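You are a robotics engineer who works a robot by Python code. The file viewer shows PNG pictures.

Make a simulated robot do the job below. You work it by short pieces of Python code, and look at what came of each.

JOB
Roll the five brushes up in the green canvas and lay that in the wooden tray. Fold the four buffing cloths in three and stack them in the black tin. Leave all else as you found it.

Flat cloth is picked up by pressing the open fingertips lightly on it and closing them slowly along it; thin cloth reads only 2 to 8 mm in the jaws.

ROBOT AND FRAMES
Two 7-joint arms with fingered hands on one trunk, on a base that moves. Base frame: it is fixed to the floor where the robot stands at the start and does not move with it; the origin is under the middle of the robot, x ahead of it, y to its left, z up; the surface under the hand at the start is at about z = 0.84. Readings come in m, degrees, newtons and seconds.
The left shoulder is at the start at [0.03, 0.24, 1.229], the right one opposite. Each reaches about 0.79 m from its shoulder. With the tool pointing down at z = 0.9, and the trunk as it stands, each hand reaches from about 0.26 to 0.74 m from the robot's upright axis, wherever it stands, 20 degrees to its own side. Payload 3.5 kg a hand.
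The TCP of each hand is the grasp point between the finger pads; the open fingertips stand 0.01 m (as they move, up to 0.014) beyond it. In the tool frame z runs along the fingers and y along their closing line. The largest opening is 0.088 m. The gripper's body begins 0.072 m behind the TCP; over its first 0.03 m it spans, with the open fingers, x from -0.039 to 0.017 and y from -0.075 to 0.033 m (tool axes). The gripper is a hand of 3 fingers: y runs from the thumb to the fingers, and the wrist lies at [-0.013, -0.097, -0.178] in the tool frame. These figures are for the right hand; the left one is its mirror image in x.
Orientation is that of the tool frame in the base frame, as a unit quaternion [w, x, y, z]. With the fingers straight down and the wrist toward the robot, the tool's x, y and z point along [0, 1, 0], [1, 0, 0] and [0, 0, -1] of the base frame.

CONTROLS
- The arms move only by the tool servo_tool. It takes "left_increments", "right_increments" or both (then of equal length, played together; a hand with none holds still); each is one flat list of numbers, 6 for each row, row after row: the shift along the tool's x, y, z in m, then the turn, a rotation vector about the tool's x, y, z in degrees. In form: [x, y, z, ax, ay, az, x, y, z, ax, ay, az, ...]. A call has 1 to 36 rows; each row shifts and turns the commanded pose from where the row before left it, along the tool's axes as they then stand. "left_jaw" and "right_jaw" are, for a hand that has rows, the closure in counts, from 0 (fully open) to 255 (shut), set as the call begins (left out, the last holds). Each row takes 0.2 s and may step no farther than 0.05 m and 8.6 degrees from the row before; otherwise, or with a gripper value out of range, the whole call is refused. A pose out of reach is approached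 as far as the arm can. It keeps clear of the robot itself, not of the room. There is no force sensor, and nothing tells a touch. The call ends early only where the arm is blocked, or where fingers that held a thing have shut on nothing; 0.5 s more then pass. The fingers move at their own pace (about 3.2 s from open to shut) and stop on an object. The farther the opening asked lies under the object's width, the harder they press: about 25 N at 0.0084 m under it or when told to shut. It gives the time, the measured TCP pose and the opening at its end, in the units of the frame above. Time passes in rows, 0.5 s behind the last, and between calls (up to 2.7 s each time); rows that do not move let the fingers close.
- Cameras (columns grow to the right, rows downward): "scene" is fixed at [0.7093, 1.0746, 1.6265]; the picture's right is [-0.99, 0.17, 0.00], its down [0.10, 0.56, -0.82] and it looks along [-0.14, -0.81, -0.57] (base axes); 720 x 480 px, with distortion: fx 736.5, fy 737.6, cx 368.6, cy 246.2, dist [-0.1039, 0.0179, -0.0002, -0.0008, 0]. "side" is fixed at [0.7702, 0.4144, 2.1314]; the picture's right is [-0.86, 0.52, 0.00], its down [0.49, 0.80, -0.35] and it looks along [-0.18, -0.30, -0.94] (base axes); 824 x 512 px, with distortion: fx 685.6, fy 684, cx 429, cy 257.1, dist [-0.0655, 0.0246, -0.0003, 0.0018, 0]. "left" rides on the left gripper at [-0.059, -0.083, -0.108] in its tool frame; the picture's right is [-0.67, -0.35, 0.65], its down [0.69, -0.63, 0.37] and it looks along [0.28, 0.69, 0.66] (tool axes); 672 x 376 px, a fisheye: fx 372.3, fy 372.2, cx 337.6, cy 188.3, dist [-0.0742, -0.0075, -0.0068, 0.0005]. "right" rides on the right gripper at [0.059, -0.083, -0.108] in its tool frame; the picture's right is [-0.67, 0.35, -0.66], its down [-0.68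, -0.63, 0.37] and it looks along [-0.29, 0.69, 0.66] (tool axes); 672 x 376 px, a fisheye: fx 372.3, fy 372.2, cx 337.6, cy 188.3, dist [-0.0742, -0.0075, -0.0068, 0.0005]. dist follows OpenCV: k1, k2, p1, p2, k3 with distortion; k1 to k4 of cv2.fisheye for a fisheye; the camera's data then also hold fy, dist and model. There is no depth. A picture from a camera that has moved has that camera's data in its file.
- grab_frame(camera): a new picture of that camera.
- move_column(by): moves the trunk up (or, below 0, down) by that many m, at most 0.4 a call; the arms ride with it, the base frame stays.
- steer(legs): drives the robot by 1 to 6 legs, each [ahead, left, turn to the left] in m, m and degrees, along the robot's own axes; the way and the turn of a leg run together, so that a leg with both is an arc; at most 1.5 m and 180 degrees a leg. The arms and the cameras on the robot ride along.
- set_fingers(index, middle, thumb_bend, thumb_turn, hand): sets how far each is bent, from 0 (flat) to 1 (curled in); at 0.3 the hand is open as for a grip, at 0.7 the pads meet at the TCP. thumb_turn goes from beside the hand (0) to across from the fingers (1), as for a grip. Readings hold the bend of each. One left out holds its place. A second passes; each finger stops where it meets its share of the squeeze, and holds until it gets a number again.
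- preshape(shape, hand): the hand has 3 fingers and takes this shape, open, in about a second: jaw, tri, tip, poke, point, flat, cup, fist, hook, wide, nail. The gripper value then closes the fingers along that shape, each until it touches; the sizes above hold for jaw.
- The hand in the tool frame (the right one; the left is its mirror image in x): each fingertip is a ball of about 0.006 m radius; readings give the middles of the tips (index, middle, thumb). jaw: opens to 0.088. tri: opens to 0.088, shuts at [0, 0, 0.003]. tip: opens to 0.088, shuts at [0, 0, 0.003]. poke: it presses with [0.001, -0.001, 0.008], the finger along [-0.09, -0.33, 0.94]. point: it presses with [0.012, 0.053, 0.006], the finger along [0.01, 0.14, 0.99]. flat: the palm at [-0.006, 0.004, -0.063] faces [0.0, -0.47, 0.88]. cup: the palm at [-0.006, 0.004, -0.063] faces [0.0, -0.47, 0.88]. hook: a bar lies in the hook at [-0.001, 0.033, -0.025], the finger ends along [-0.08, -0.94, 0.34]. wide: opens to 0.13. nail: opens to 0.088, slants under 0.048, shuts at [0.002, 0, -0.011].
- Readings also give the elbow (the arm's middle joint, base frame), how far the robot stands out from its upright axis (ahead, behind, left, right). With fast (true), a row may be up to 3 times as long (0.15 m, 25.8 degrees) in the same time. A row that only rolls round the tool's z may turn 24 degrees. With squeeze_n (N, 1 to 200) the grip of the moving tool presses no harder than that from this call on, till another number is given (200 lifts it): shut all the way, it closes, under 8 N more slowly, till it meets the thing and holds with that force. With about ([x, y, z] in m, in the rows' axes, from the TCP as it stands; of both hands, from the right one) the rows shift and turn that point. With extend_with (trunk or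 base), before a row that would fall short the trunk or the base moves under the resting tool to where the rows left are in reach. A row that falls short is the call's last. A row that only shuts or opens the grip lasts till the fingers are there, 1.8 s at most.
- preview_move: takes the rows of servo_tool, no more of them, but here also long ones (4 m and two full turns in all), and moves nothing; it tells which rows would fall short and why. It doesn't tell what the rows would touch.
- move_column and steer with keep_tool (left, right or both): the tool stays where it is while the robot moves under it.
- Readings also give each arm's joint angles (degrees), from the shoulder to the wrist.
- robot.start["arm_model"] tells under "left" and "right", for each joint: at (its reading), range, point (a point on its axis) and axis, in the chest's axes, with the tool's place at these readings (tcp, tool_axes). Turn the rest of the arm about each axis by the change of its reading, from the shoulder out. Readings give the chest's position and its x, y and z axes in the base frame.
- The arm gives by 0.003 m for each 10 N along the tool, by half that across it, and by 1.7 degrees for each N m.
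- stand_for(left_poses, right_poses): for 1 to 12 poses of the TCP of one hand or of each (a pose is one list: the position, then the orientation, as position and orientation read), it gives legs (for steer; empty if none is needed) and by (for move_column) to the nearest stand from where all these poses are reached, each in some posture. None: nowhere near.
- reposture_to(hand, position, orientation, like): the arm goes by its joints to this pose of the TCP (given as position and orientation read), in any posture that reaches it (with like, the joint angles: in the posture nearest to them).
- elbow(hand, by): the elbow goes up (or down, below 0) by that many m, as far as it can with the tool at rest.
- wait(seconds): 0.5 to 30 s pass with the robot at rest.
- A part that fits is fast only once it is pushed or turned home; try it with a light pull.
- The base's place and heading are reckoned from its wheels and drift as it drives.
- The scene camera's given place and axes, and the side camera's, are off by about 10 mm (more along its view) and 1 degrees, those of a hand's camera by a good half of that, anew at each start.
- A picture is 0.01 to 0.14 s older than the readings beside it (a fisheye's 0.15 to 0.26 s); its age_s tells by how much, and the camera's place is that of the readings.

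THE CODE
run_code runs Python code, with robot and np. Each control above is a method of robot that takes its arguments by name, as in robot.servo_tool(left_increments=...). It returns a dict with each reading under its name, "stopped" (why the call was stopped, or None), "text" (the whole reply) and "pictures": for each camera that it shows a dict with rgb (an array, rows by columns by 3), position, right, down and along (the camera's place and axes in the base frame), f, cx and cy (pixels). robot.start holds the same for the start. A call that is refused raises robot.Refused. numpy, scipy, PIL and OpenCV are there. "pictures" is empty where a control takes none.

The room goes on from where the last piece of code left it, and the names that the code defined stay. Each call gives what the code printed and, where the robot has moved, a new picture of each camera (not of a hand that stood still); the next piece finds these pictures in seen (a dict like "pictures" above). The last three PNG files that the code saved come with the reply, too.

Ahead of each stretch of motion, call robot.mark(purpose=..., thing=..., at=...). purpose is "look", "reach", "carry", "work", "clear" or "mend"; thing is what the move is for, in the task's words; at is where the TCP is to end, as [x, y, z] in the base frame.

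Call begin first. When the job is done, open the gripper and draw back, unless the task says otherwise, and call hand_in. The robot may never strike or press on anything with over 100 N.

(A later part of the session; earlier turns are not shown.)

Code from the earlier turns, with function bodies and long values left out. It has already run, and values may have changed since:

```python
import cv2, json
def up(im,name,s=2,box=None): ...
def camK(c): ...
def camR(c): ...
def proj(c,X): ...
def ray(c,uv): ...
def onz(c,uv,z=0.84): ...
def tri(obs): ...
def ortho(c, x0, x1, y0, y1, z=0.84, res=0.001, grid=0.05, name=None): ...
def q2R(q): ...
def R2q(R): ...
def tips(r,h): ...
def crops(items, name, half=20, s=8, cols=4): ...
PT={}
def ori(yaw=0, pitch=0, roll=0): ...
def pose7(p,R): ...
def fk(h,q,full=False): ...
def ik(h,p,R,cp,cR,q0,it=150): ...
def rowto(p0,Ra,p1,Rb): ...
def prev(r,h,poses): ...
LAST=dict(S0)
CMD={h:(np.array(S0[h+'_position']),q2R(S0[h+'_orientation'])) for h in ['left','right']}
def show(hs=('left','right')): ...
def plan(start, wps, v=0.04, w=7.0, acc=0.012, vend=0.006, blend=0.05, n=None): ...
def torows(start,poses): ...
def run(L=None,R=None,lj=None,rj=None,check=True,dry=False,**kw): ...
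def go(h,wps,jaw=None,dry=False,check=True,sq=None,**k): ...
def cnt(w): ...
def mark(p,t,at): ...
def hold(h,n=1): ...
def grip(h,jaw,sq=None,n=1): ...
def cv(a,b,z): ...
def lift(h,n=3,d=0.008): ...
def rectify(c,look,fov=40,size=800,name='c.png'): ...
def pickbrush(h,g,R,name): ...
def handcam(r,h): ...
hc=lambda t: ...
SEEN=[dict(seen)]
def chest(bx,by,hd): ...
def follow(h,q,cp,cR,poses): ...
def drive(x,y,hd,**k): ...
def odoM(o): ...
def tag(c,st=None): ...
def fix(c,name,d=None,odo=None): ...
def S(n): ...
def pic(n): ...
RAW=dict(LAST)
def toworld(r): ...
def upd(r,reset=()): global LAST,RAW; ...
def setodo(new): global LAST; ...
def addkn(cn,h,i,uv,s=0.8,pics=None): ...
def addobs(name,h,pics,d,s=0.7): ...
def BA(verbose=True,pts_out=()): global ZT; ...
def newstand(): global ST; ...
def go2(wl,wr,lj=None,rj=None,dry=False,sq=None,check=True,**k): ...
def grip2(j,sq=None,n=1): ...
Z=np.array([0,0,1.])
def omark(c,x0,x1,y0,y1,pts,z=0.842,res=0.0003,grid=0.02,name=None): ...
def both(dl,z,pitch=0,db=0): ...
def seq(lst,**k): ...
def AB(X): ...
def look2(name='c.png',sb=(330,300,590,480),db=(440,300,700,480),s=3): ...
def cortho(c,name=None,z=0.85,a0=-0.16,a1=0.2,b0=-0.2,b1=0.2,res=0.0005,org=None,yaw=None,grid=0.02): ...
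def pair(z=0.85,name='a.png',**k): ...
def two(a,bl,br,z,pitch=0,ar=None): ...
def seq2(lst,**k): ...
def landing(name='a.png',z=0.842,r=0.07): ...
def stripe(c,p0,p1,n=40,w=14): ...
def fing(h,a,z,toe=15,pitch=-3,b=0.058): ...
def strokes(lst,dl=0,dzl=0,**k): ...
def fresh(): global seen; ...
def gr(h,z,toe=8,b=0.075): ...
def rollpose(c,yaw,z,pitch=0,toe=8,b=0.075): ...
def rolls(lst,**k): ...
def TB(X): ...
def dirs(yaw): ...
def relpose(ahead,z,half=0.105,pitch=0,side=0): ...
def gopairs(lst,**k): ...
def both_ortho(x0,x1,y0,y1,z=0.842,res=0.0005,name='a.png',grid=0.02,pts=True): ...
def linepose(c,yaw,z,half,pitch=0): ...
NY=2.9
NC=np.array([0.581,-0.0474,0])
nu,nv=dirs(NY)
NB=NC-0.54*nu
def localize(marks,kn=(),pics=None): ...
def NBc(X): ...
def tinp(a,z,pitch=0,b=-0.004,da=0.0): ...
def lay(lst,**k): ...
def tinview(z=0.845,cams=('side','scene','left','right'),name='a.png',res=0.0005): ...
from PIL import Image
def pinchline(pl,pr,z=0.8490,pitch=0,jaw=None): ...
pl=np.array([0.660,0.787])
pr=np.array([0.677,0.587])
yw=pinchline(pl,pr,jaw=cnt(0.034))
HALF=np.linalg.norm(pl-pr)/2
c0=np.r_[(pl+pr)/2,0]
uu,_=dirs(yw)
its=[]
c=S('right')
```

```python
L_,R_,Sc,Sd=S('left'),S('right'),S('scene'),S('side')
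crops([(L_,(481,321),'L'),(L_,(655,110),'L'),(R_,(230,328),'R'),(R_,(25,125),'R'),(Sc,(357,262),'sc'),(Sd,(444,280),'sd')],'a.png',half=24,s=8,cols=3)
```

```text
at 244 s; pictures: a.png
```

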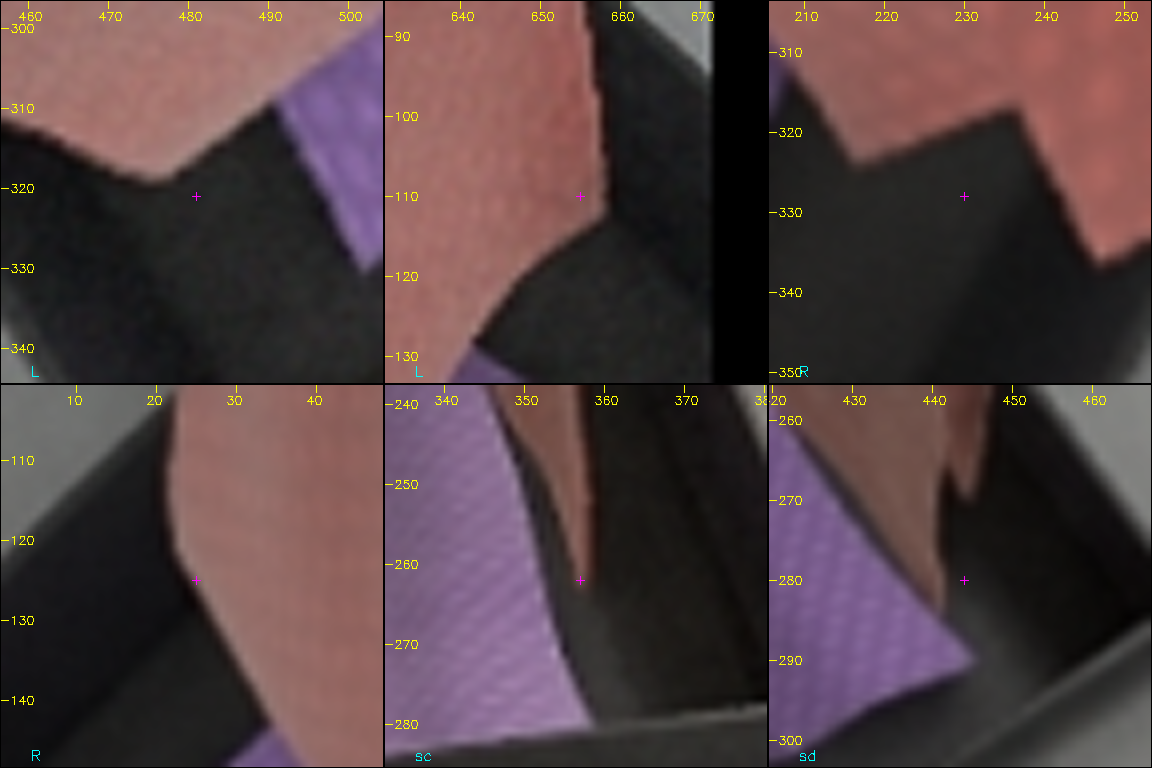

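```python
X,e=tri([(L_,(476.5,319.5)),(Sc,(357.5,263.5)),(Sd,(441,284.5))]);print('long left',NBc(X),np.round(e,4))
X,e=tri([(L_,(658.5,112)),(R_,(216.5,324.3))]);print('long right',NBc(X),np.round(e,4))
X,e=tri([(L_,(502,331)),(Sd,(445.5,290))]);print('purple nl',NBc(X),np.round(e,4))
print(NBc(LAST['left_position']),NBc(LAST['right_position']))
crops([(L_,(660,68),'L'),(Sc,(363,200),'sc'),(Sd,(444,268),'sd')],'a.png',half=24,s=8,cols=3)
```

```text
long left [[-0.0385  0.1306  0.9112]] [0.0002 0.0002 0.0002]
long right [[-0.0378 -0.1176  0.9281]] [0.0004 0.0004]
purple nl [[-0.0506  0.1298  0.8543]] [0.0004 0.0004]
[[-0.0391  0.1144  1.1   ]] [[-0.0374 -0.0896  1.1006]]
at 244 s; pictures: a.png
```

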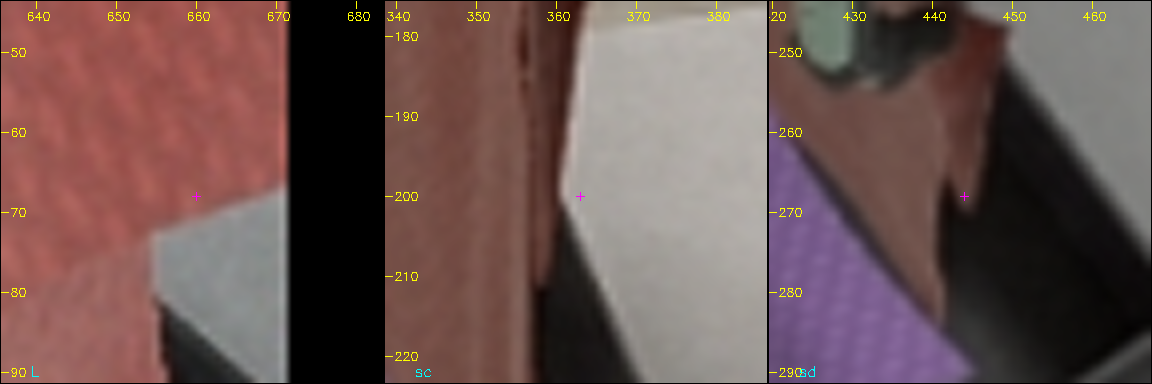

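```python
def layc(lst,**k):
    out=[]
    for a,z,f in lst:
        l,r=linepose(NC+a*nu+BB*nv,NY,z+DZ,HALF)
        dl,dr=SL-0.177,SR-0.177
        ga=-(1-abs(2*f-1))*0.5   # half of the extra length goes into the bottom layer
        out.append(((l[0]+f*dl*Z+ga*dl*nu,l[1]),(r[0]+f*dr*Z+ga*dr*nu,r[1])))
    return gopairs(out,**k)
HALF=0.1015;SL,SR,DZ,BB=0.189,0.172,0.010,0.005
mark('work','salmon buffing cloth',NC-0.051*nu+0.105*nv+np.array([0,0,0.954])-np.array([0,0,NC[2]]))
layc([(0.025,1.080,1),(0.042,1.05,1),(0.042,1.026,1)],v=0.014)
layc([(0.038,1.019,1),(0.028,1.015,1),(0.015,1.004,0.93),(-0.051,0.938,0.5)],v=0.012,blend=0.006);show()
fresh();tinview(0.853)
```

```text
t 249.3 stopped None base [0.0415, -0.0731, 3.36] chest [0.0321, -0.0732, 1.2316]
left [0.5173 0.0541 0.9546] err [-1.3548 -2.0298  0.6   ] ang 0.3 w 0.0 bend [0.71, 0.7, 0.7, 1.0] q [40.6, 27.7, -38.4, 111.2, 56.8, -116.4, 92.2] elb [0.261, 0.279, 1.03]
   tips [[0.5182, 0.0486, 0.9519], [0.5214, 0.0644, 0.9502], [0.5089, 0.0532, 0.952]]
right [ 0.5364 -0.148   0.9453] err [-1.0543 -1.7398 -0.2   ] ang 0.2 w 0.0 bend [0.7, 0.72, 0.7, 1.0] q [39.1, 27.4, -37.3, 109.8, 53.8, -113.9, 89.8] elb [0.297, -0.396, 1.025]
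   tips [[0.538, -0.1419, 0.9425], [0.5369, -0.1562, 0.9426], [0.5279, -0.1449, 0.9414]]
at 249 s; pictures: scene, right, left, side, a.png
```

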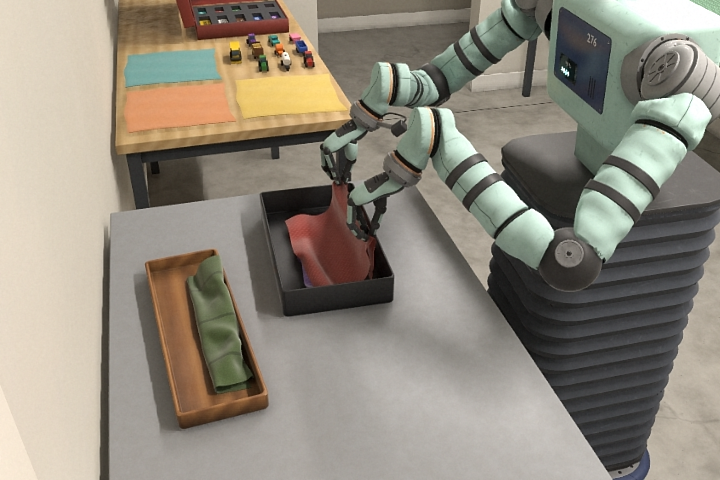

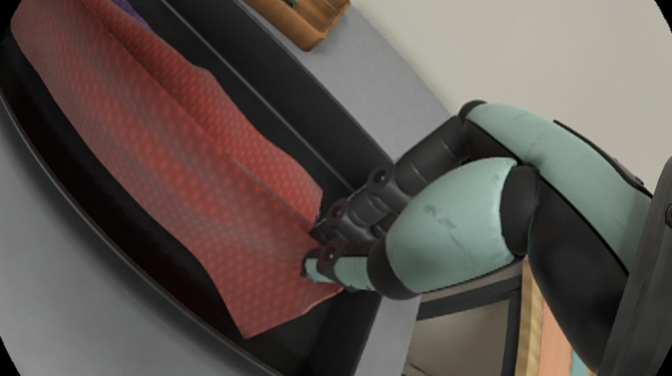

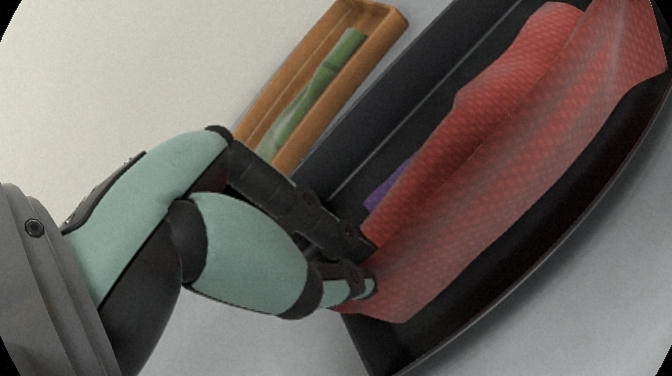

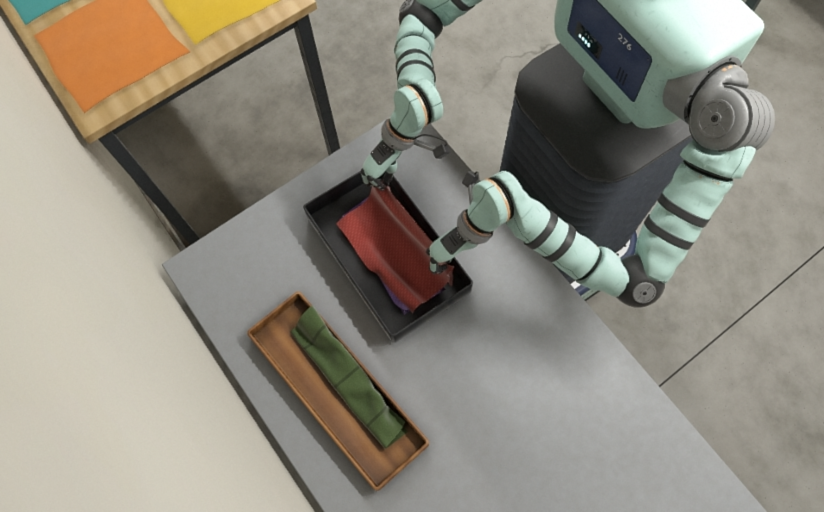

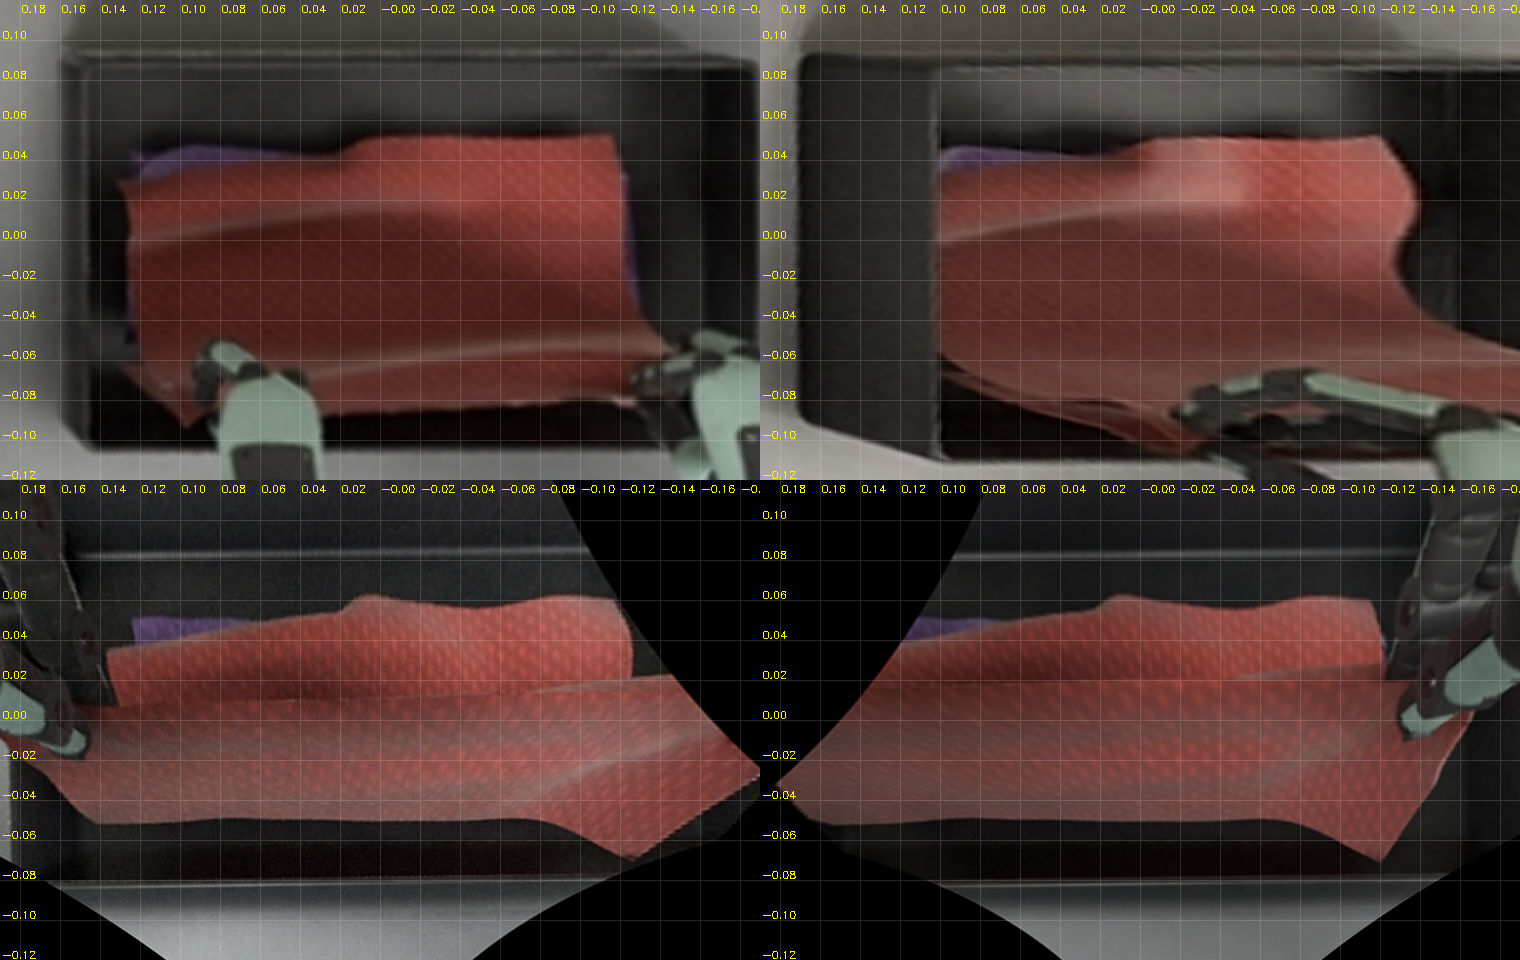

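```python
def lay2(lst,**k):
    out=[]
    for (al,zl),(ar,zr) in lst:
        out.append((linepose(NC+al*nu+BB*nv,NY,zl,HALF)[0],linepose(NC+ar*nu+BB*nv,NY,zr,HALF)[1]))
    return gopairs(out,**k)
mark('work','salmon buffing cloth',linepose(NC+0.041*nu+BB*nv,NY,0.873,HALF)[0][0])
lay2([((-0.010,0.937),(-0.004,0.930)),((0.024,0.904),(0.029,0.901)),((0.041,0.873),(0.046,0.874))],v=0.011);show()
fresh();tinview(0.86)
```

```text
t 252.4 stopped None base [0.0415, -0.0731, 3.36] chest [0.0329, -0.073, 1.2316]
left [0.6164 0.059  0.8734] err [-0.1693 -1.9879  0.4   ] ang 0.2 w 0.0 bend [0.71, 0.7, 0.7, 1.0] q [47.9, 22.7, -43.3, 77.9, 43.0, -83.1, 73.2] elb [0.292, 0.246, 1.046]
   tips [[0.6173, 0.0536, 0.8707], [0.6205, 0.0694, 0.869], [0.6079, 0.0582, 0.8708]]
right [ 0.6317 -0.1432  0.8744] err [-0.0833 -1.7809  0.4   ] ang 0.2 w 0.0 bend [0.7, 0.72, 0.7, 1.0] q [47.0, 23.1, -41.7, 78.1, 42.3, -83.3, 72.8] elb [0.327, -0.362, 1.044]
   tips [[0.6333, -0.1371, 0.8716], [0.6323, -0.1514, 0.8717], [0.6233, -0.1402, 0.8705]]
at 252 s; pictures: scene, right, left, side, a.png
```

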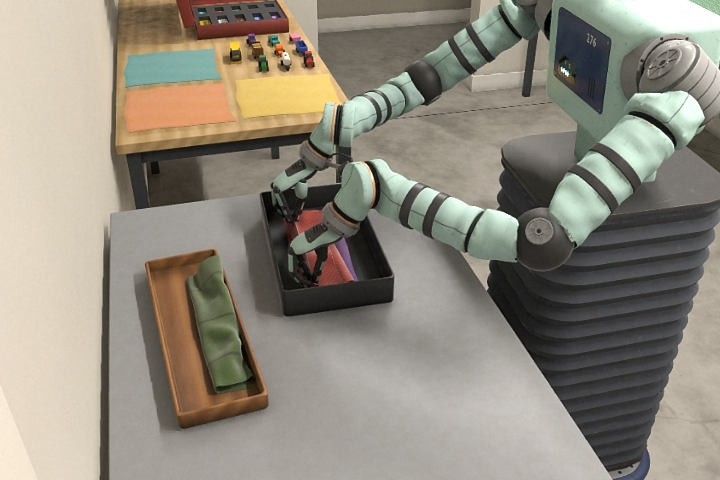

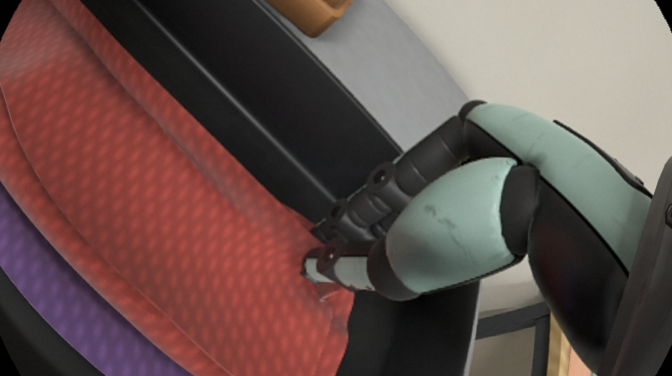

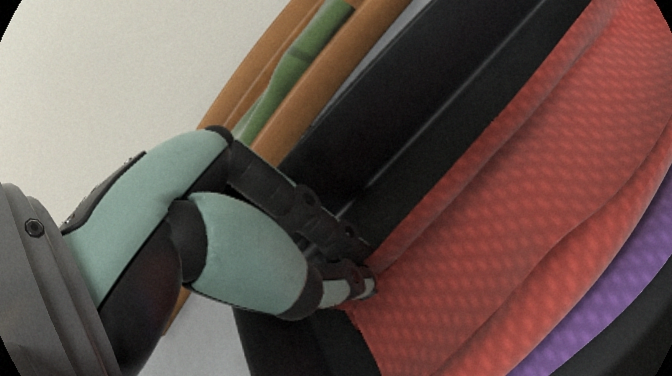

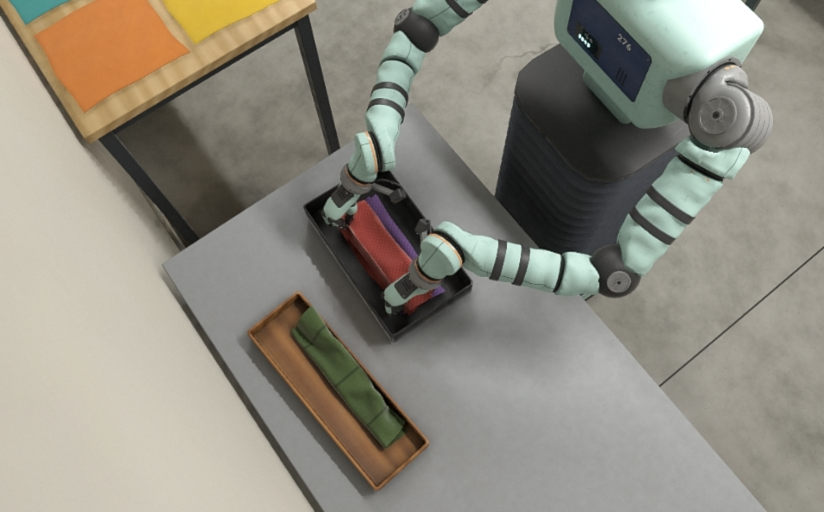

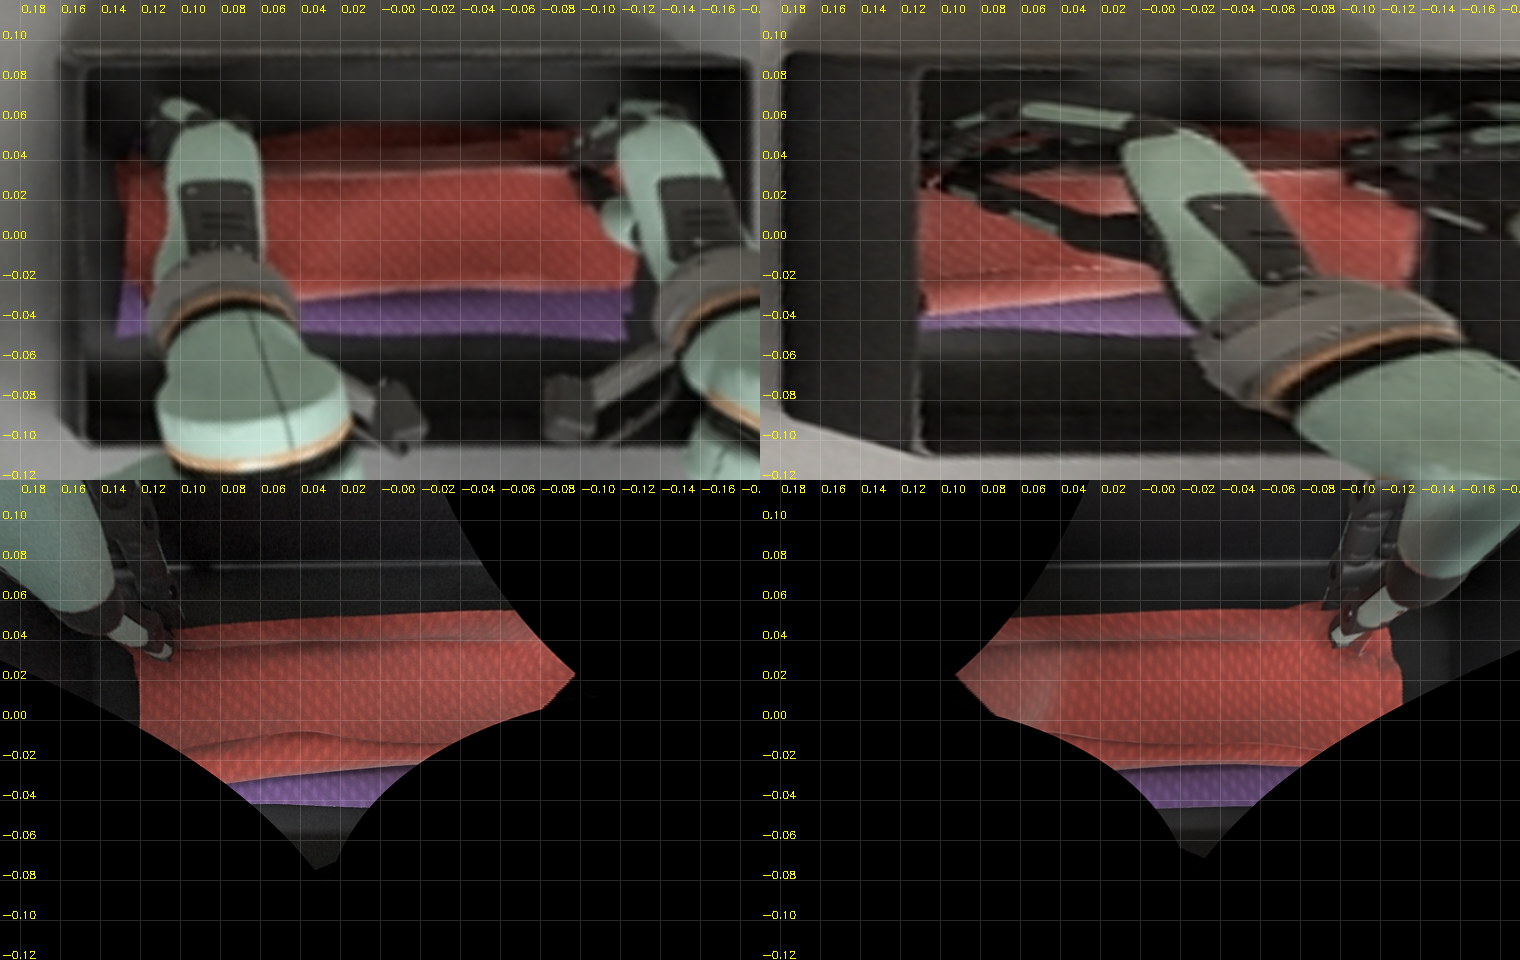

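```python
a=cv2.resize(seen['left']['rgb'][:,330:],None,fx=2.4,fy=2.4,interpolation=cv2.INTER_CUBIC);b=cv2.resize(seen['right']['rgb'][:,:370],None,fx=2.4,fy=2.4,interpolation=cv2.INTER_CUBIC)
Image.fromarray(np.hstack([a,b])).save('a.png')
look2('b.png',sb=(260,180,400,320),db=(320,180,460,320),s=6)
```

```text
at 252 s; pictures: a.png, b.png
```

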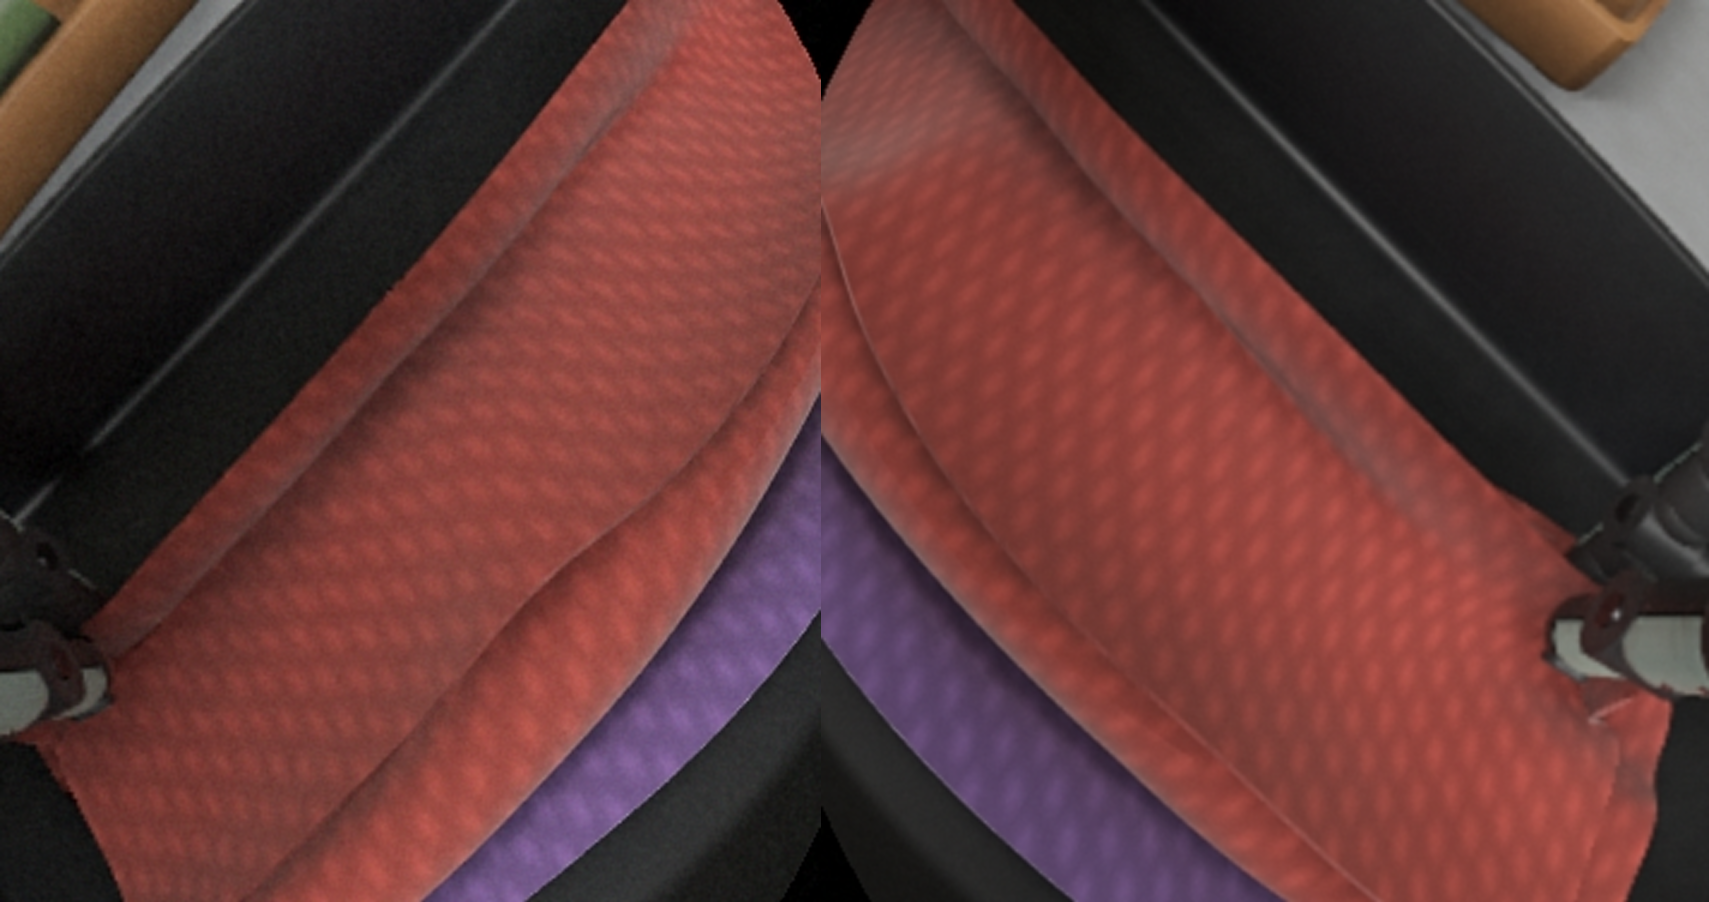

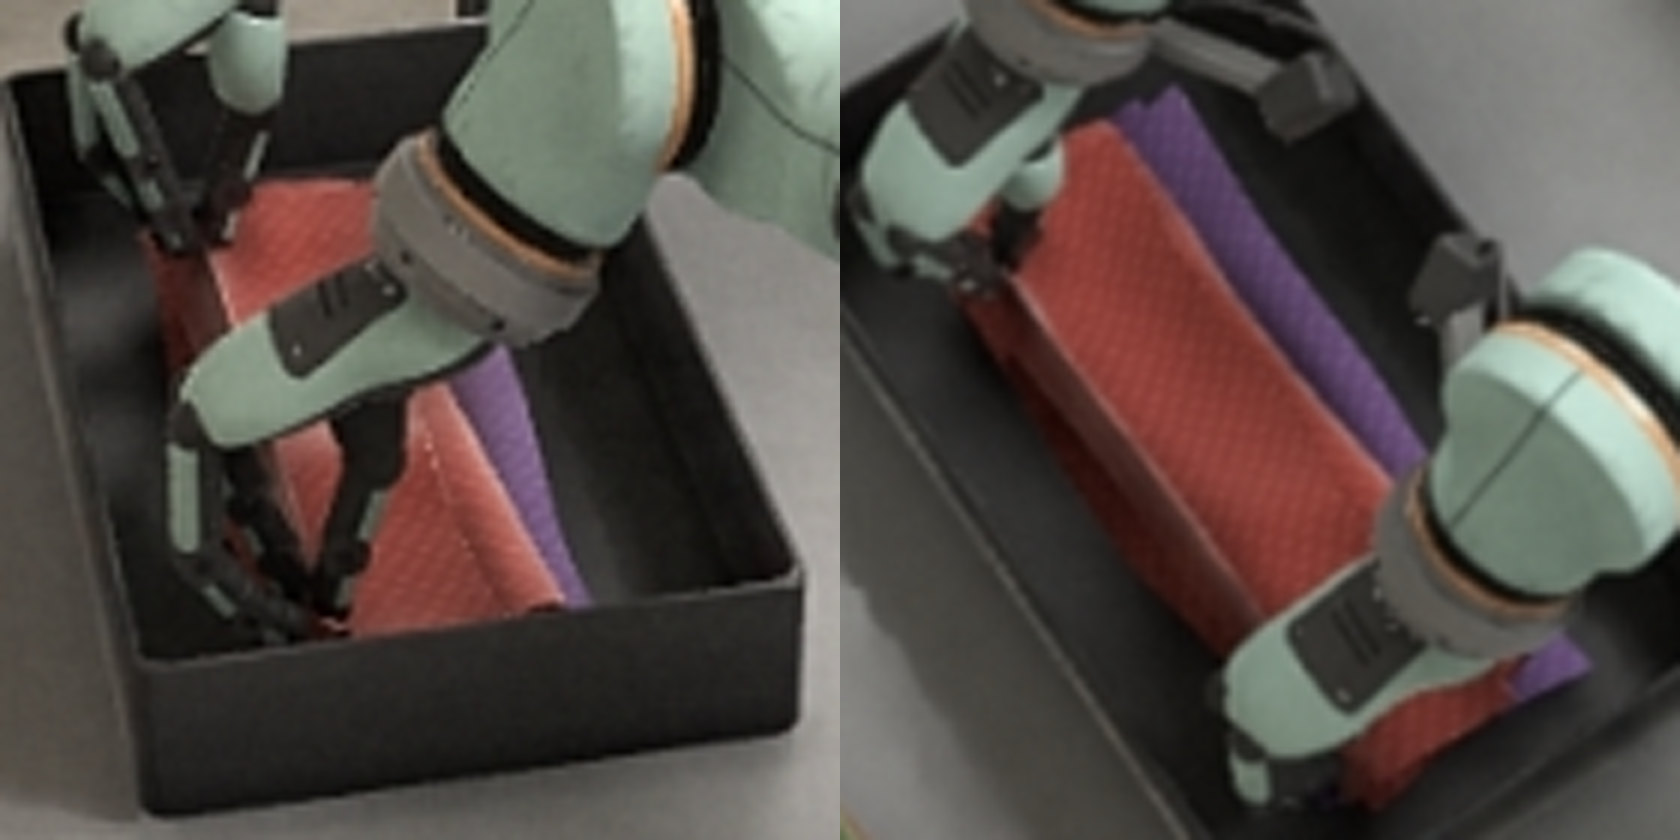

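```python
X,e=tri([(Sc,(358.3,211.5)),(Sd,(444.7,270))]);print('short left',NBc(X),np.round(e,4))
def ona(c,uv,a):
    d=ray(c,uv);t=(a-(c['position']-NC)@nu)/(d@nu);return c['position']+d*t[:,None]
for a in(-0.035,-0.045,-0.055): print(a,NBc(ona(R_,(247,337),a)))
P1=SEEN[-2]
def SS(P,n): return fix(tag(P[n]),n)
print([ (k,np.round(P1[k]['position'],3)) for k in P1])
crops([(SS(P1,'left'),(655,70),'L'),(SS(P1,'right'),(245,335),'R'),(SS(P1,'left'),(400,315),'L'),(SS(P1,'scene'),(370,255),'sc'),(SS(P1,'side'),(447,275),'sd'),(SS(P1,'right'),(20,35),'R')],'a.png',half=30,s=7,cols=3)
ims=[cortho(S(k),z=0.865,org=NC,yaw=NY,a0=-0.06,a1=0.07,b0=-0.14,b1=0.14,res=0.0002,grid=0.02) for k in ('left','right')]
Image.fromarray(np.vstack(ims)).save('b.png')
```

```text
short left [[-0.0375  0.1398  1.0181]] [0.0002 0.0002]
-0.035 [[-0.035  -0.14    0.9414]]
-0.045 [[-0.045  -0.1279  0.9716]]
-0.055 [[-0.055  -0.1158  1.0018]]
[('scene', array([0.709, 1.075, 1.626])), ('side', array([0.77 , 0.414, 2.131])), ('left', array([0.457, 0.011, 1.062])), ('right', array([ 0.47 , -0.075,  1.053]))]
at 252 s; pictures: a.png, b.png
```

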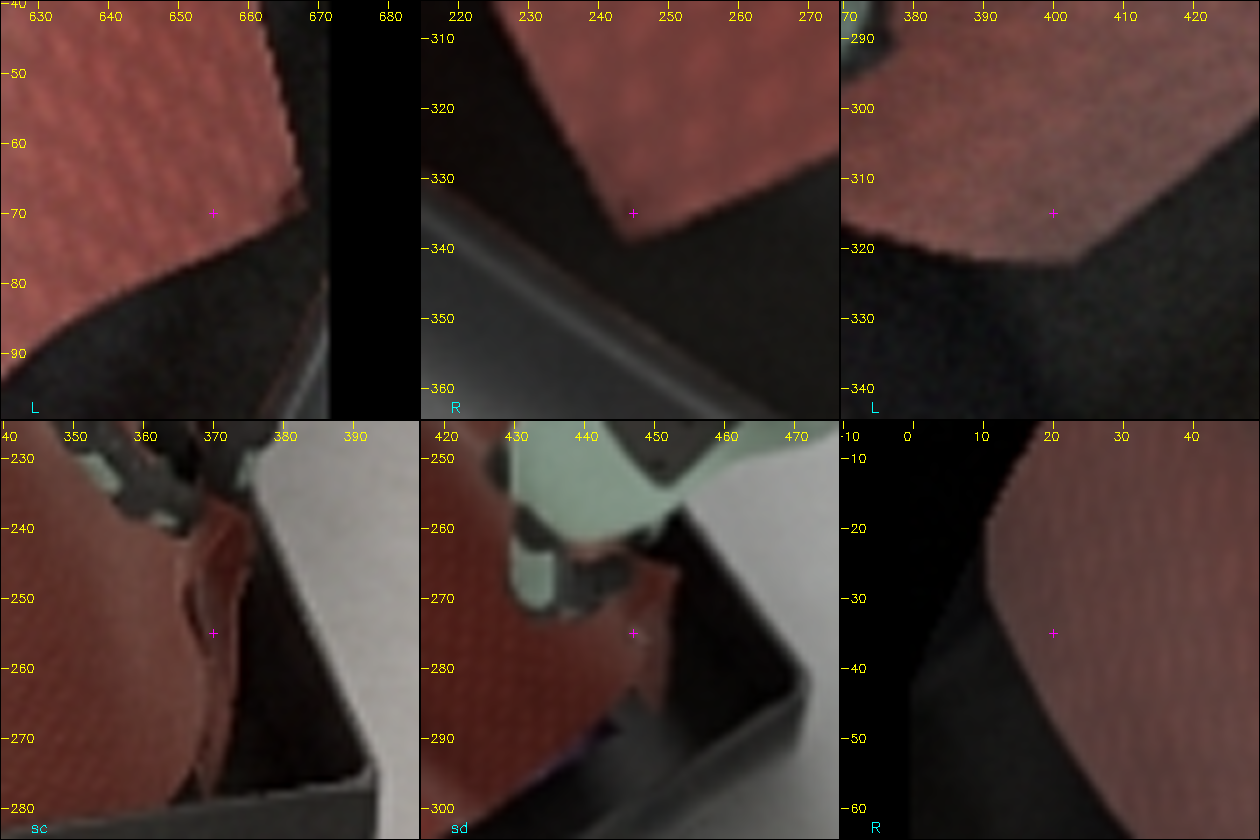

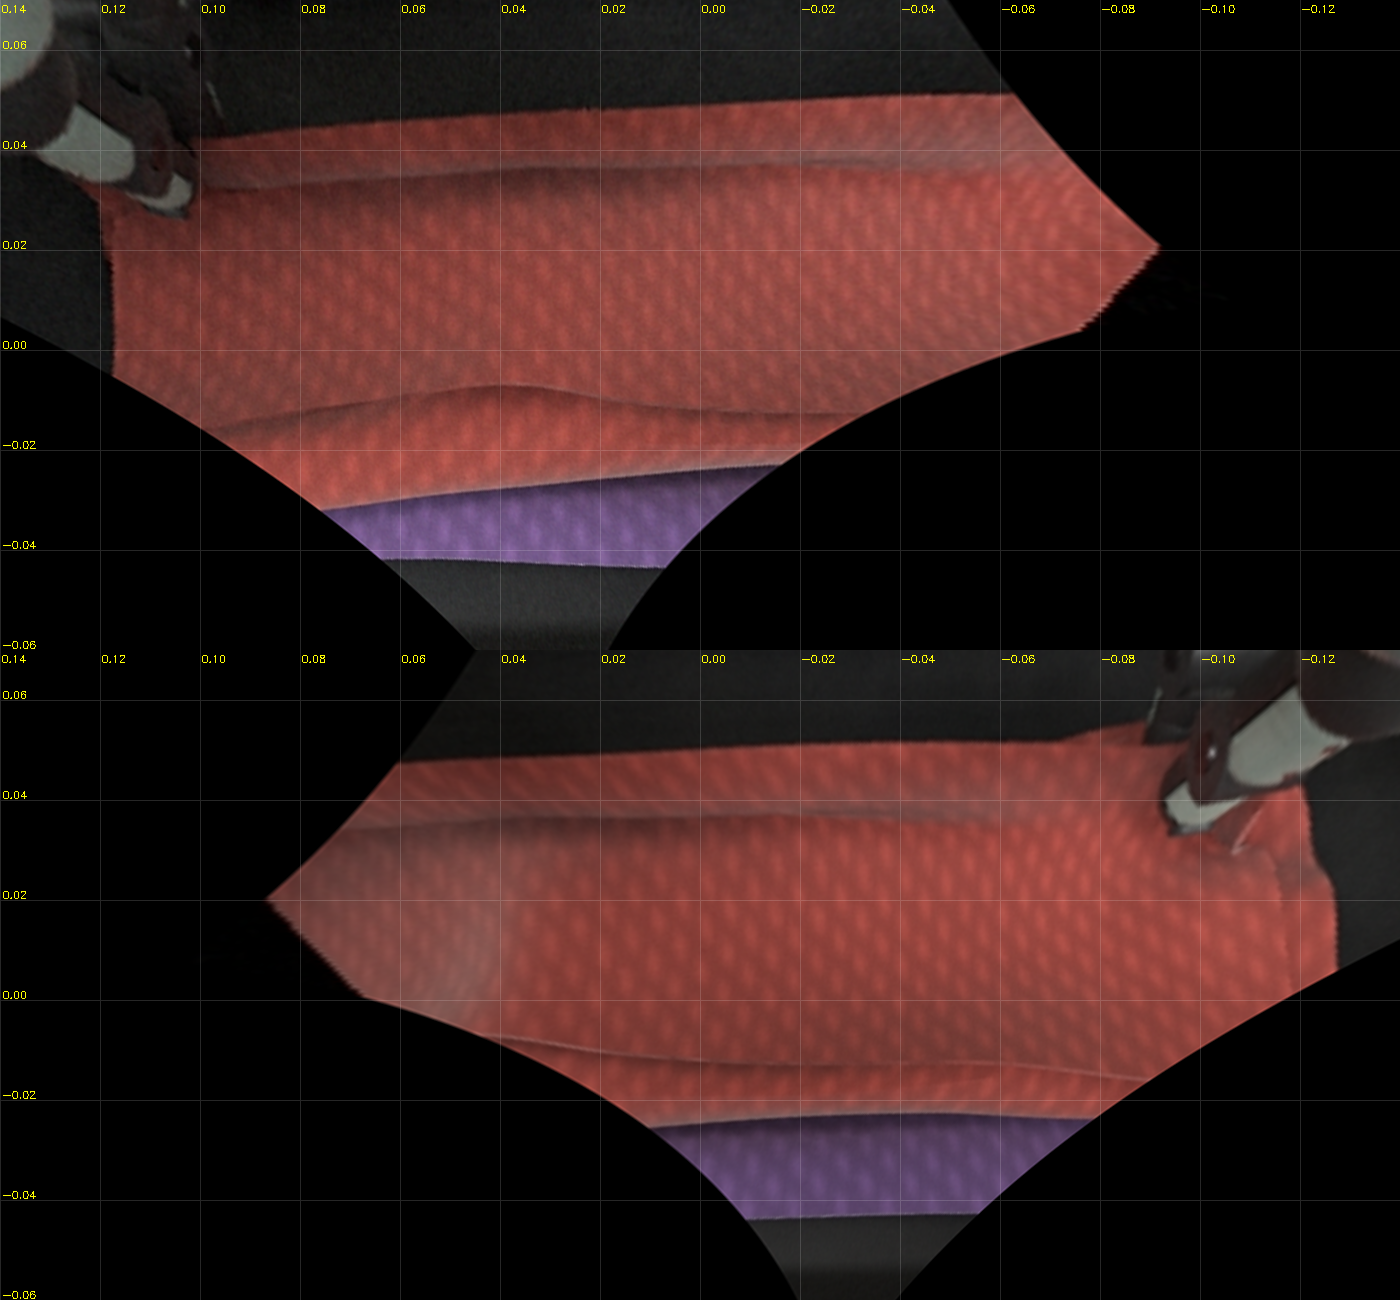

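```python
lay2([((0.043,0.869),(0.048,0.870))],v=0.004)
mark('clear','salmon buffing cloth',linepose(NC-0.03*nu+BB*nv,NY,0.97,HALF)[0][0])
grip2(cnt(0.02),15)
lay2([((0.041,0.90),(0.045,0.90)),((0.02,0.945),(0.02,0.945)),((-0.03,0.97),(-0.03,0.97))],v=0.025,acc=0.005);show()
fresh();tinview(0.862)
```

```text
t 256.2 stopped None base [0.0415, -0.0731, 3.36] chest [0.0327, -0.0731, 1.2308]
left [0.5452 0.0566 0.9703] err [-0.4903 -0.8058  0.3   ] ang 0.0 w 0.0218 bend [0.61, 0.61, 0.6, 1.0] q [44.7, 27.3, -36.6, 106.2, 58.3, -114.8, 89.2] elb [0.279, 0.274, 1.044]
   tips [[0.5606, 0.0526, 0.9674], [0.5605, 0.0675, 0.9672], [0.5287, 0.056, 0.968]]
right [ 0.5558 -0.1473  0.9699] err [-0.1306 -1.9958 -0.1   ] ang 0.3 w 0.021 bend [0.61, 0.61, 0.61, 1.0] q [43.1, 26.9, -34.9, 107.2, 57.6, -116.1, 89.1] elb [0.314, -0.389, 1.038]
   tips [[0.5722, -0.1412, 0.9667], [0.572, -0.1553, 0.9671], [0.5392, -0.148, 0.9674]]
at 256 s; pictures: scene, right, left, side, a.png
```

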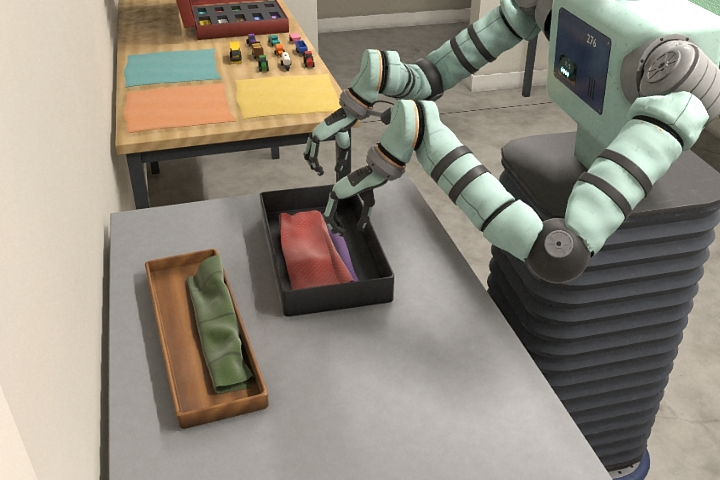

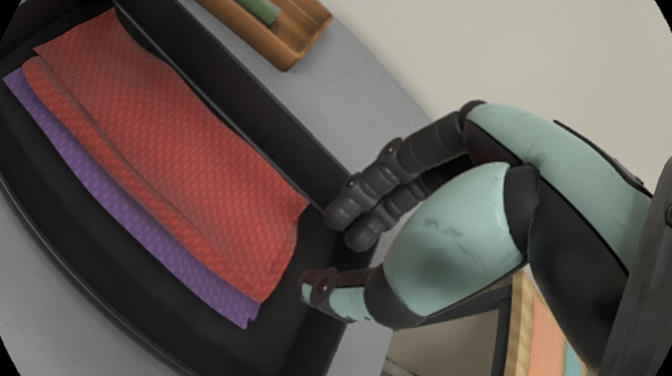

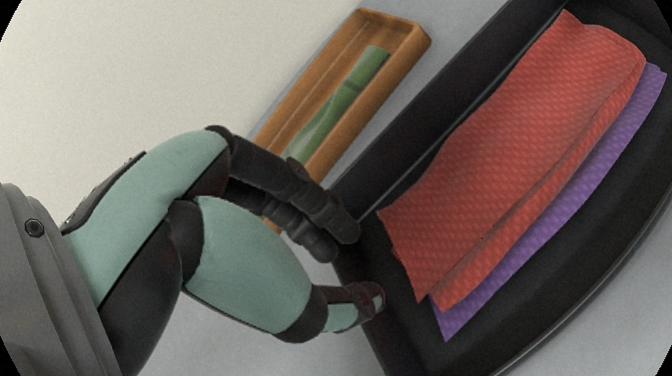

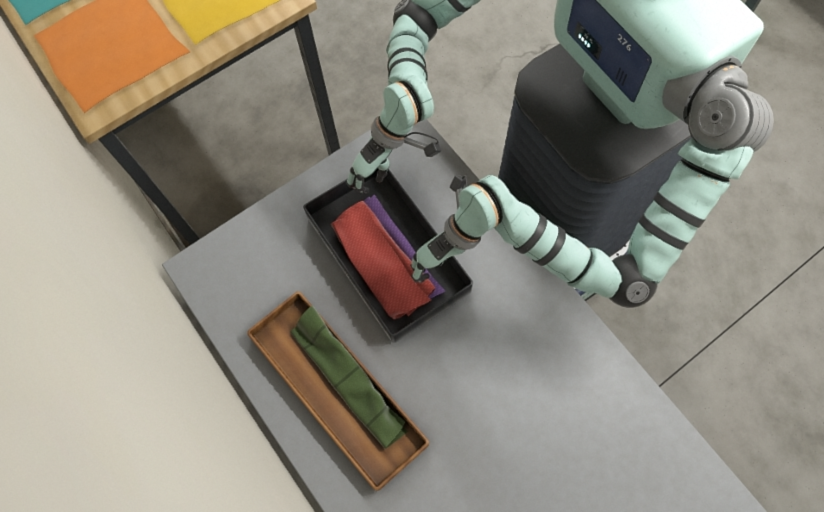

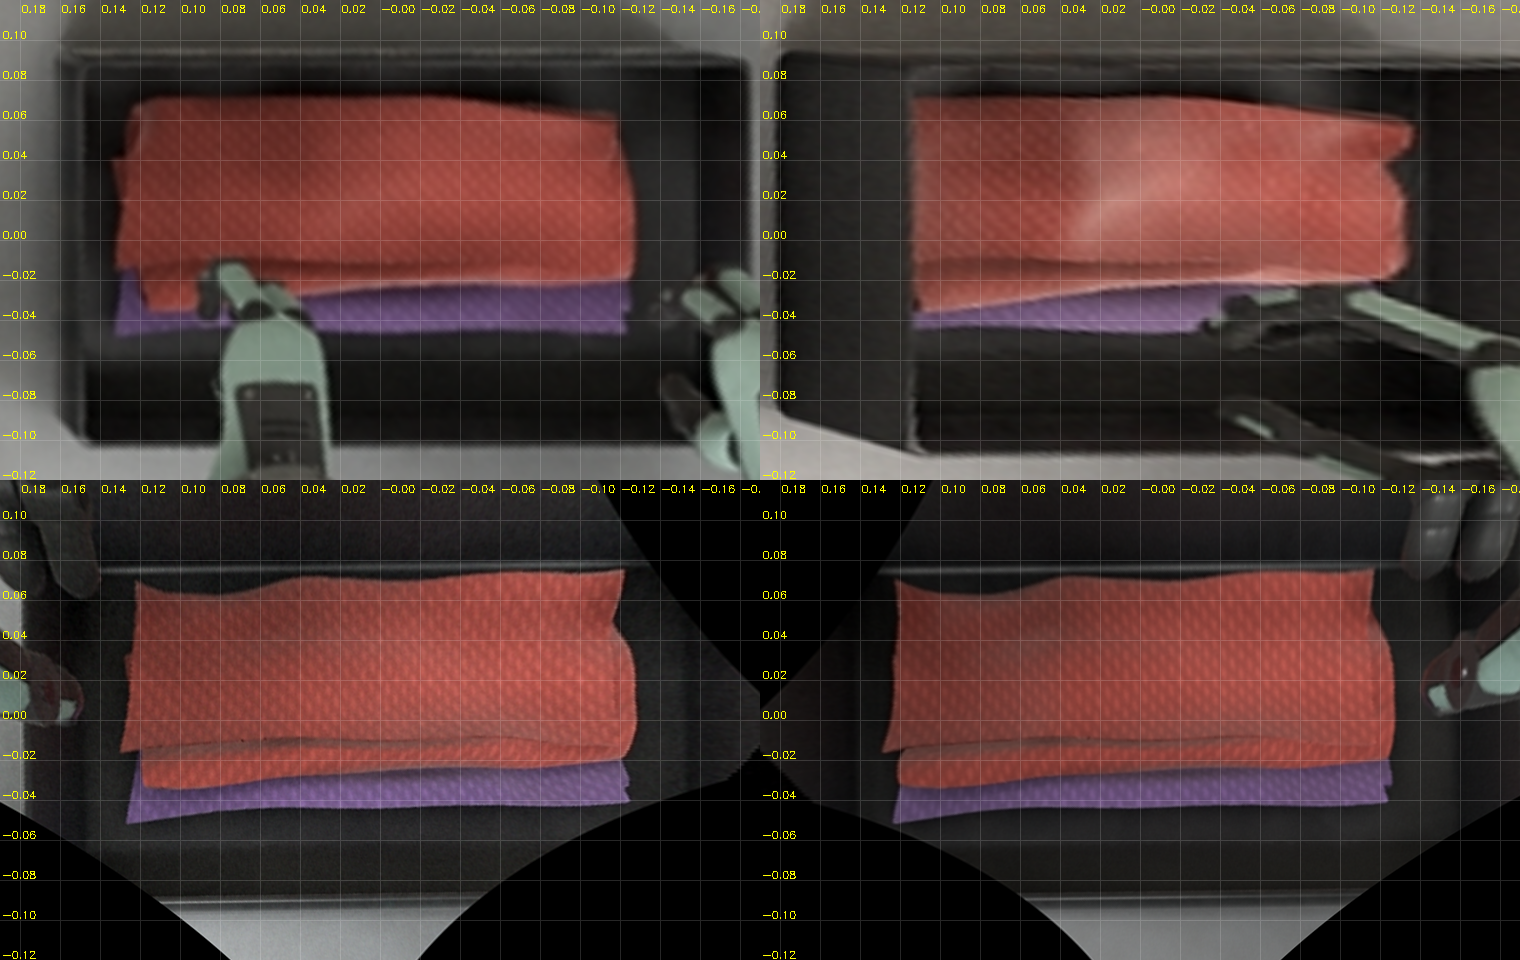

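```python
print(RAW['text'][-900:])
print(len(SEEN))
for i,P in enumerate(SEEN):
    if 'left' in P and P['left']['position'][1]>0.55: print(i,np.round(P['left']['position'],3),end='; ')
```

```text
0101, 0.0159, 0.0031], [0.0002, -0.0165, 0.0023]]
left_joint angles: [44.7, 27.3, -36.6, 106.2, 58.3, -114.8, 89.2]
left_elbow: [0.295, 0.291, 1.044]
right_position: [0.5764, -0.1269, 0.9699]
right_orientation: [0.001, 0.684, 0.73, 0.001]
right_grip_width: 0.021
right_shape: jaw
right_bend: [0.61, 0.61, 0.61, 1.0]
right_fingertips: [[0.0052, 0.0167, 0.0032], [-0.0089, 0.0157, 0.0028], [0.0002, -0.0166, 0.0025]]
right_joint angles: [43.1, 26.9, -34.9, 107.2, 57.6, -116.1, 89.1]
right_elbow: [0.337, -0.371, 1.038]
left joints allow a turn about the tool's z of: [190.0, -60.0]
right joints allow a turn about the tool's z of: [60.0, -190.0]
trunk travel left (down, up): [-0.307, 0.148]
robot x, y, heading: [0.0613, -0.0584, 4.0]
stands out: [0.56, 0.26, 0.4, 0.4]
chest position: [0.0525, -0.0585, 1.2308]
chest axes: [[0.9954, 0.0721, -0.0626], [-0.0723, 0.9974, 0.0], [0.0625, 0.0046, 0.998]]
47
9 [0.181 0.692 1.08 ]; 32 [0.291 0.71  1.073]; 33 [0.29  0.711 0.956]; 34 [0.309 0.709 0.999]; 35 [0.306 0.699 0.959]; 36 [0.374 0.707 1.207]; 42 [0.479 0.732 1.077];
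at 256 s; pictures: none, as the robot has not moved
```

```python
u,v=dirs(4.5)
cen=np.array([0.335,0.968,0]);b=cen-0.545*u
print(b)
mark('reach','cream buffing cloth',[0.30,1.07,0.97])
newstand();r=drive(b[0],b[1],4.5);show()
fresh();both_ortho(0.18,0.60,0.77,1.17,res=0.0006)
```

```text
[-0.2083  0.9252  0.    ]
t 261.6 stopped None base [-0.2028, 0.9245, 4.66] chest [-0.2102, 0.9219, 1.2308]
left [0.2996 1.0616 0.9705] err [0. 0. 0.] ang 0.0 w 0.0218 bend [0.61, 0.61, 0.6, 1.0] q [44.8, 27.2, -36.6, 106.2, 58.4, -114.9, 89.3] elb [0.029, 1.275, 1.044]
   tips [[0.3151, 1.0579, 0.9676], [0.3147, 1.0729, 0.9674], [0.2831, 1.0606, 0.9682]]
right [0.3141 0.8589 0.9696] err [0. 0. 0.] ang 0.0 w 0.021 bend [0.61, 0.61, 0.61, 1.0] q [43.2, 26.9, -34.9, 107.2, 57.7, -116.2, 89.2] elb [0.077, 0.614, 1.038]
   tips [[0.3304, 0.8653, 0.9664], [0.3305, 0.8512, 0.9668], [0.2976, 0.858, 0.9671]]
at 262 s; pictures: scene, right, left, side, a.png
```

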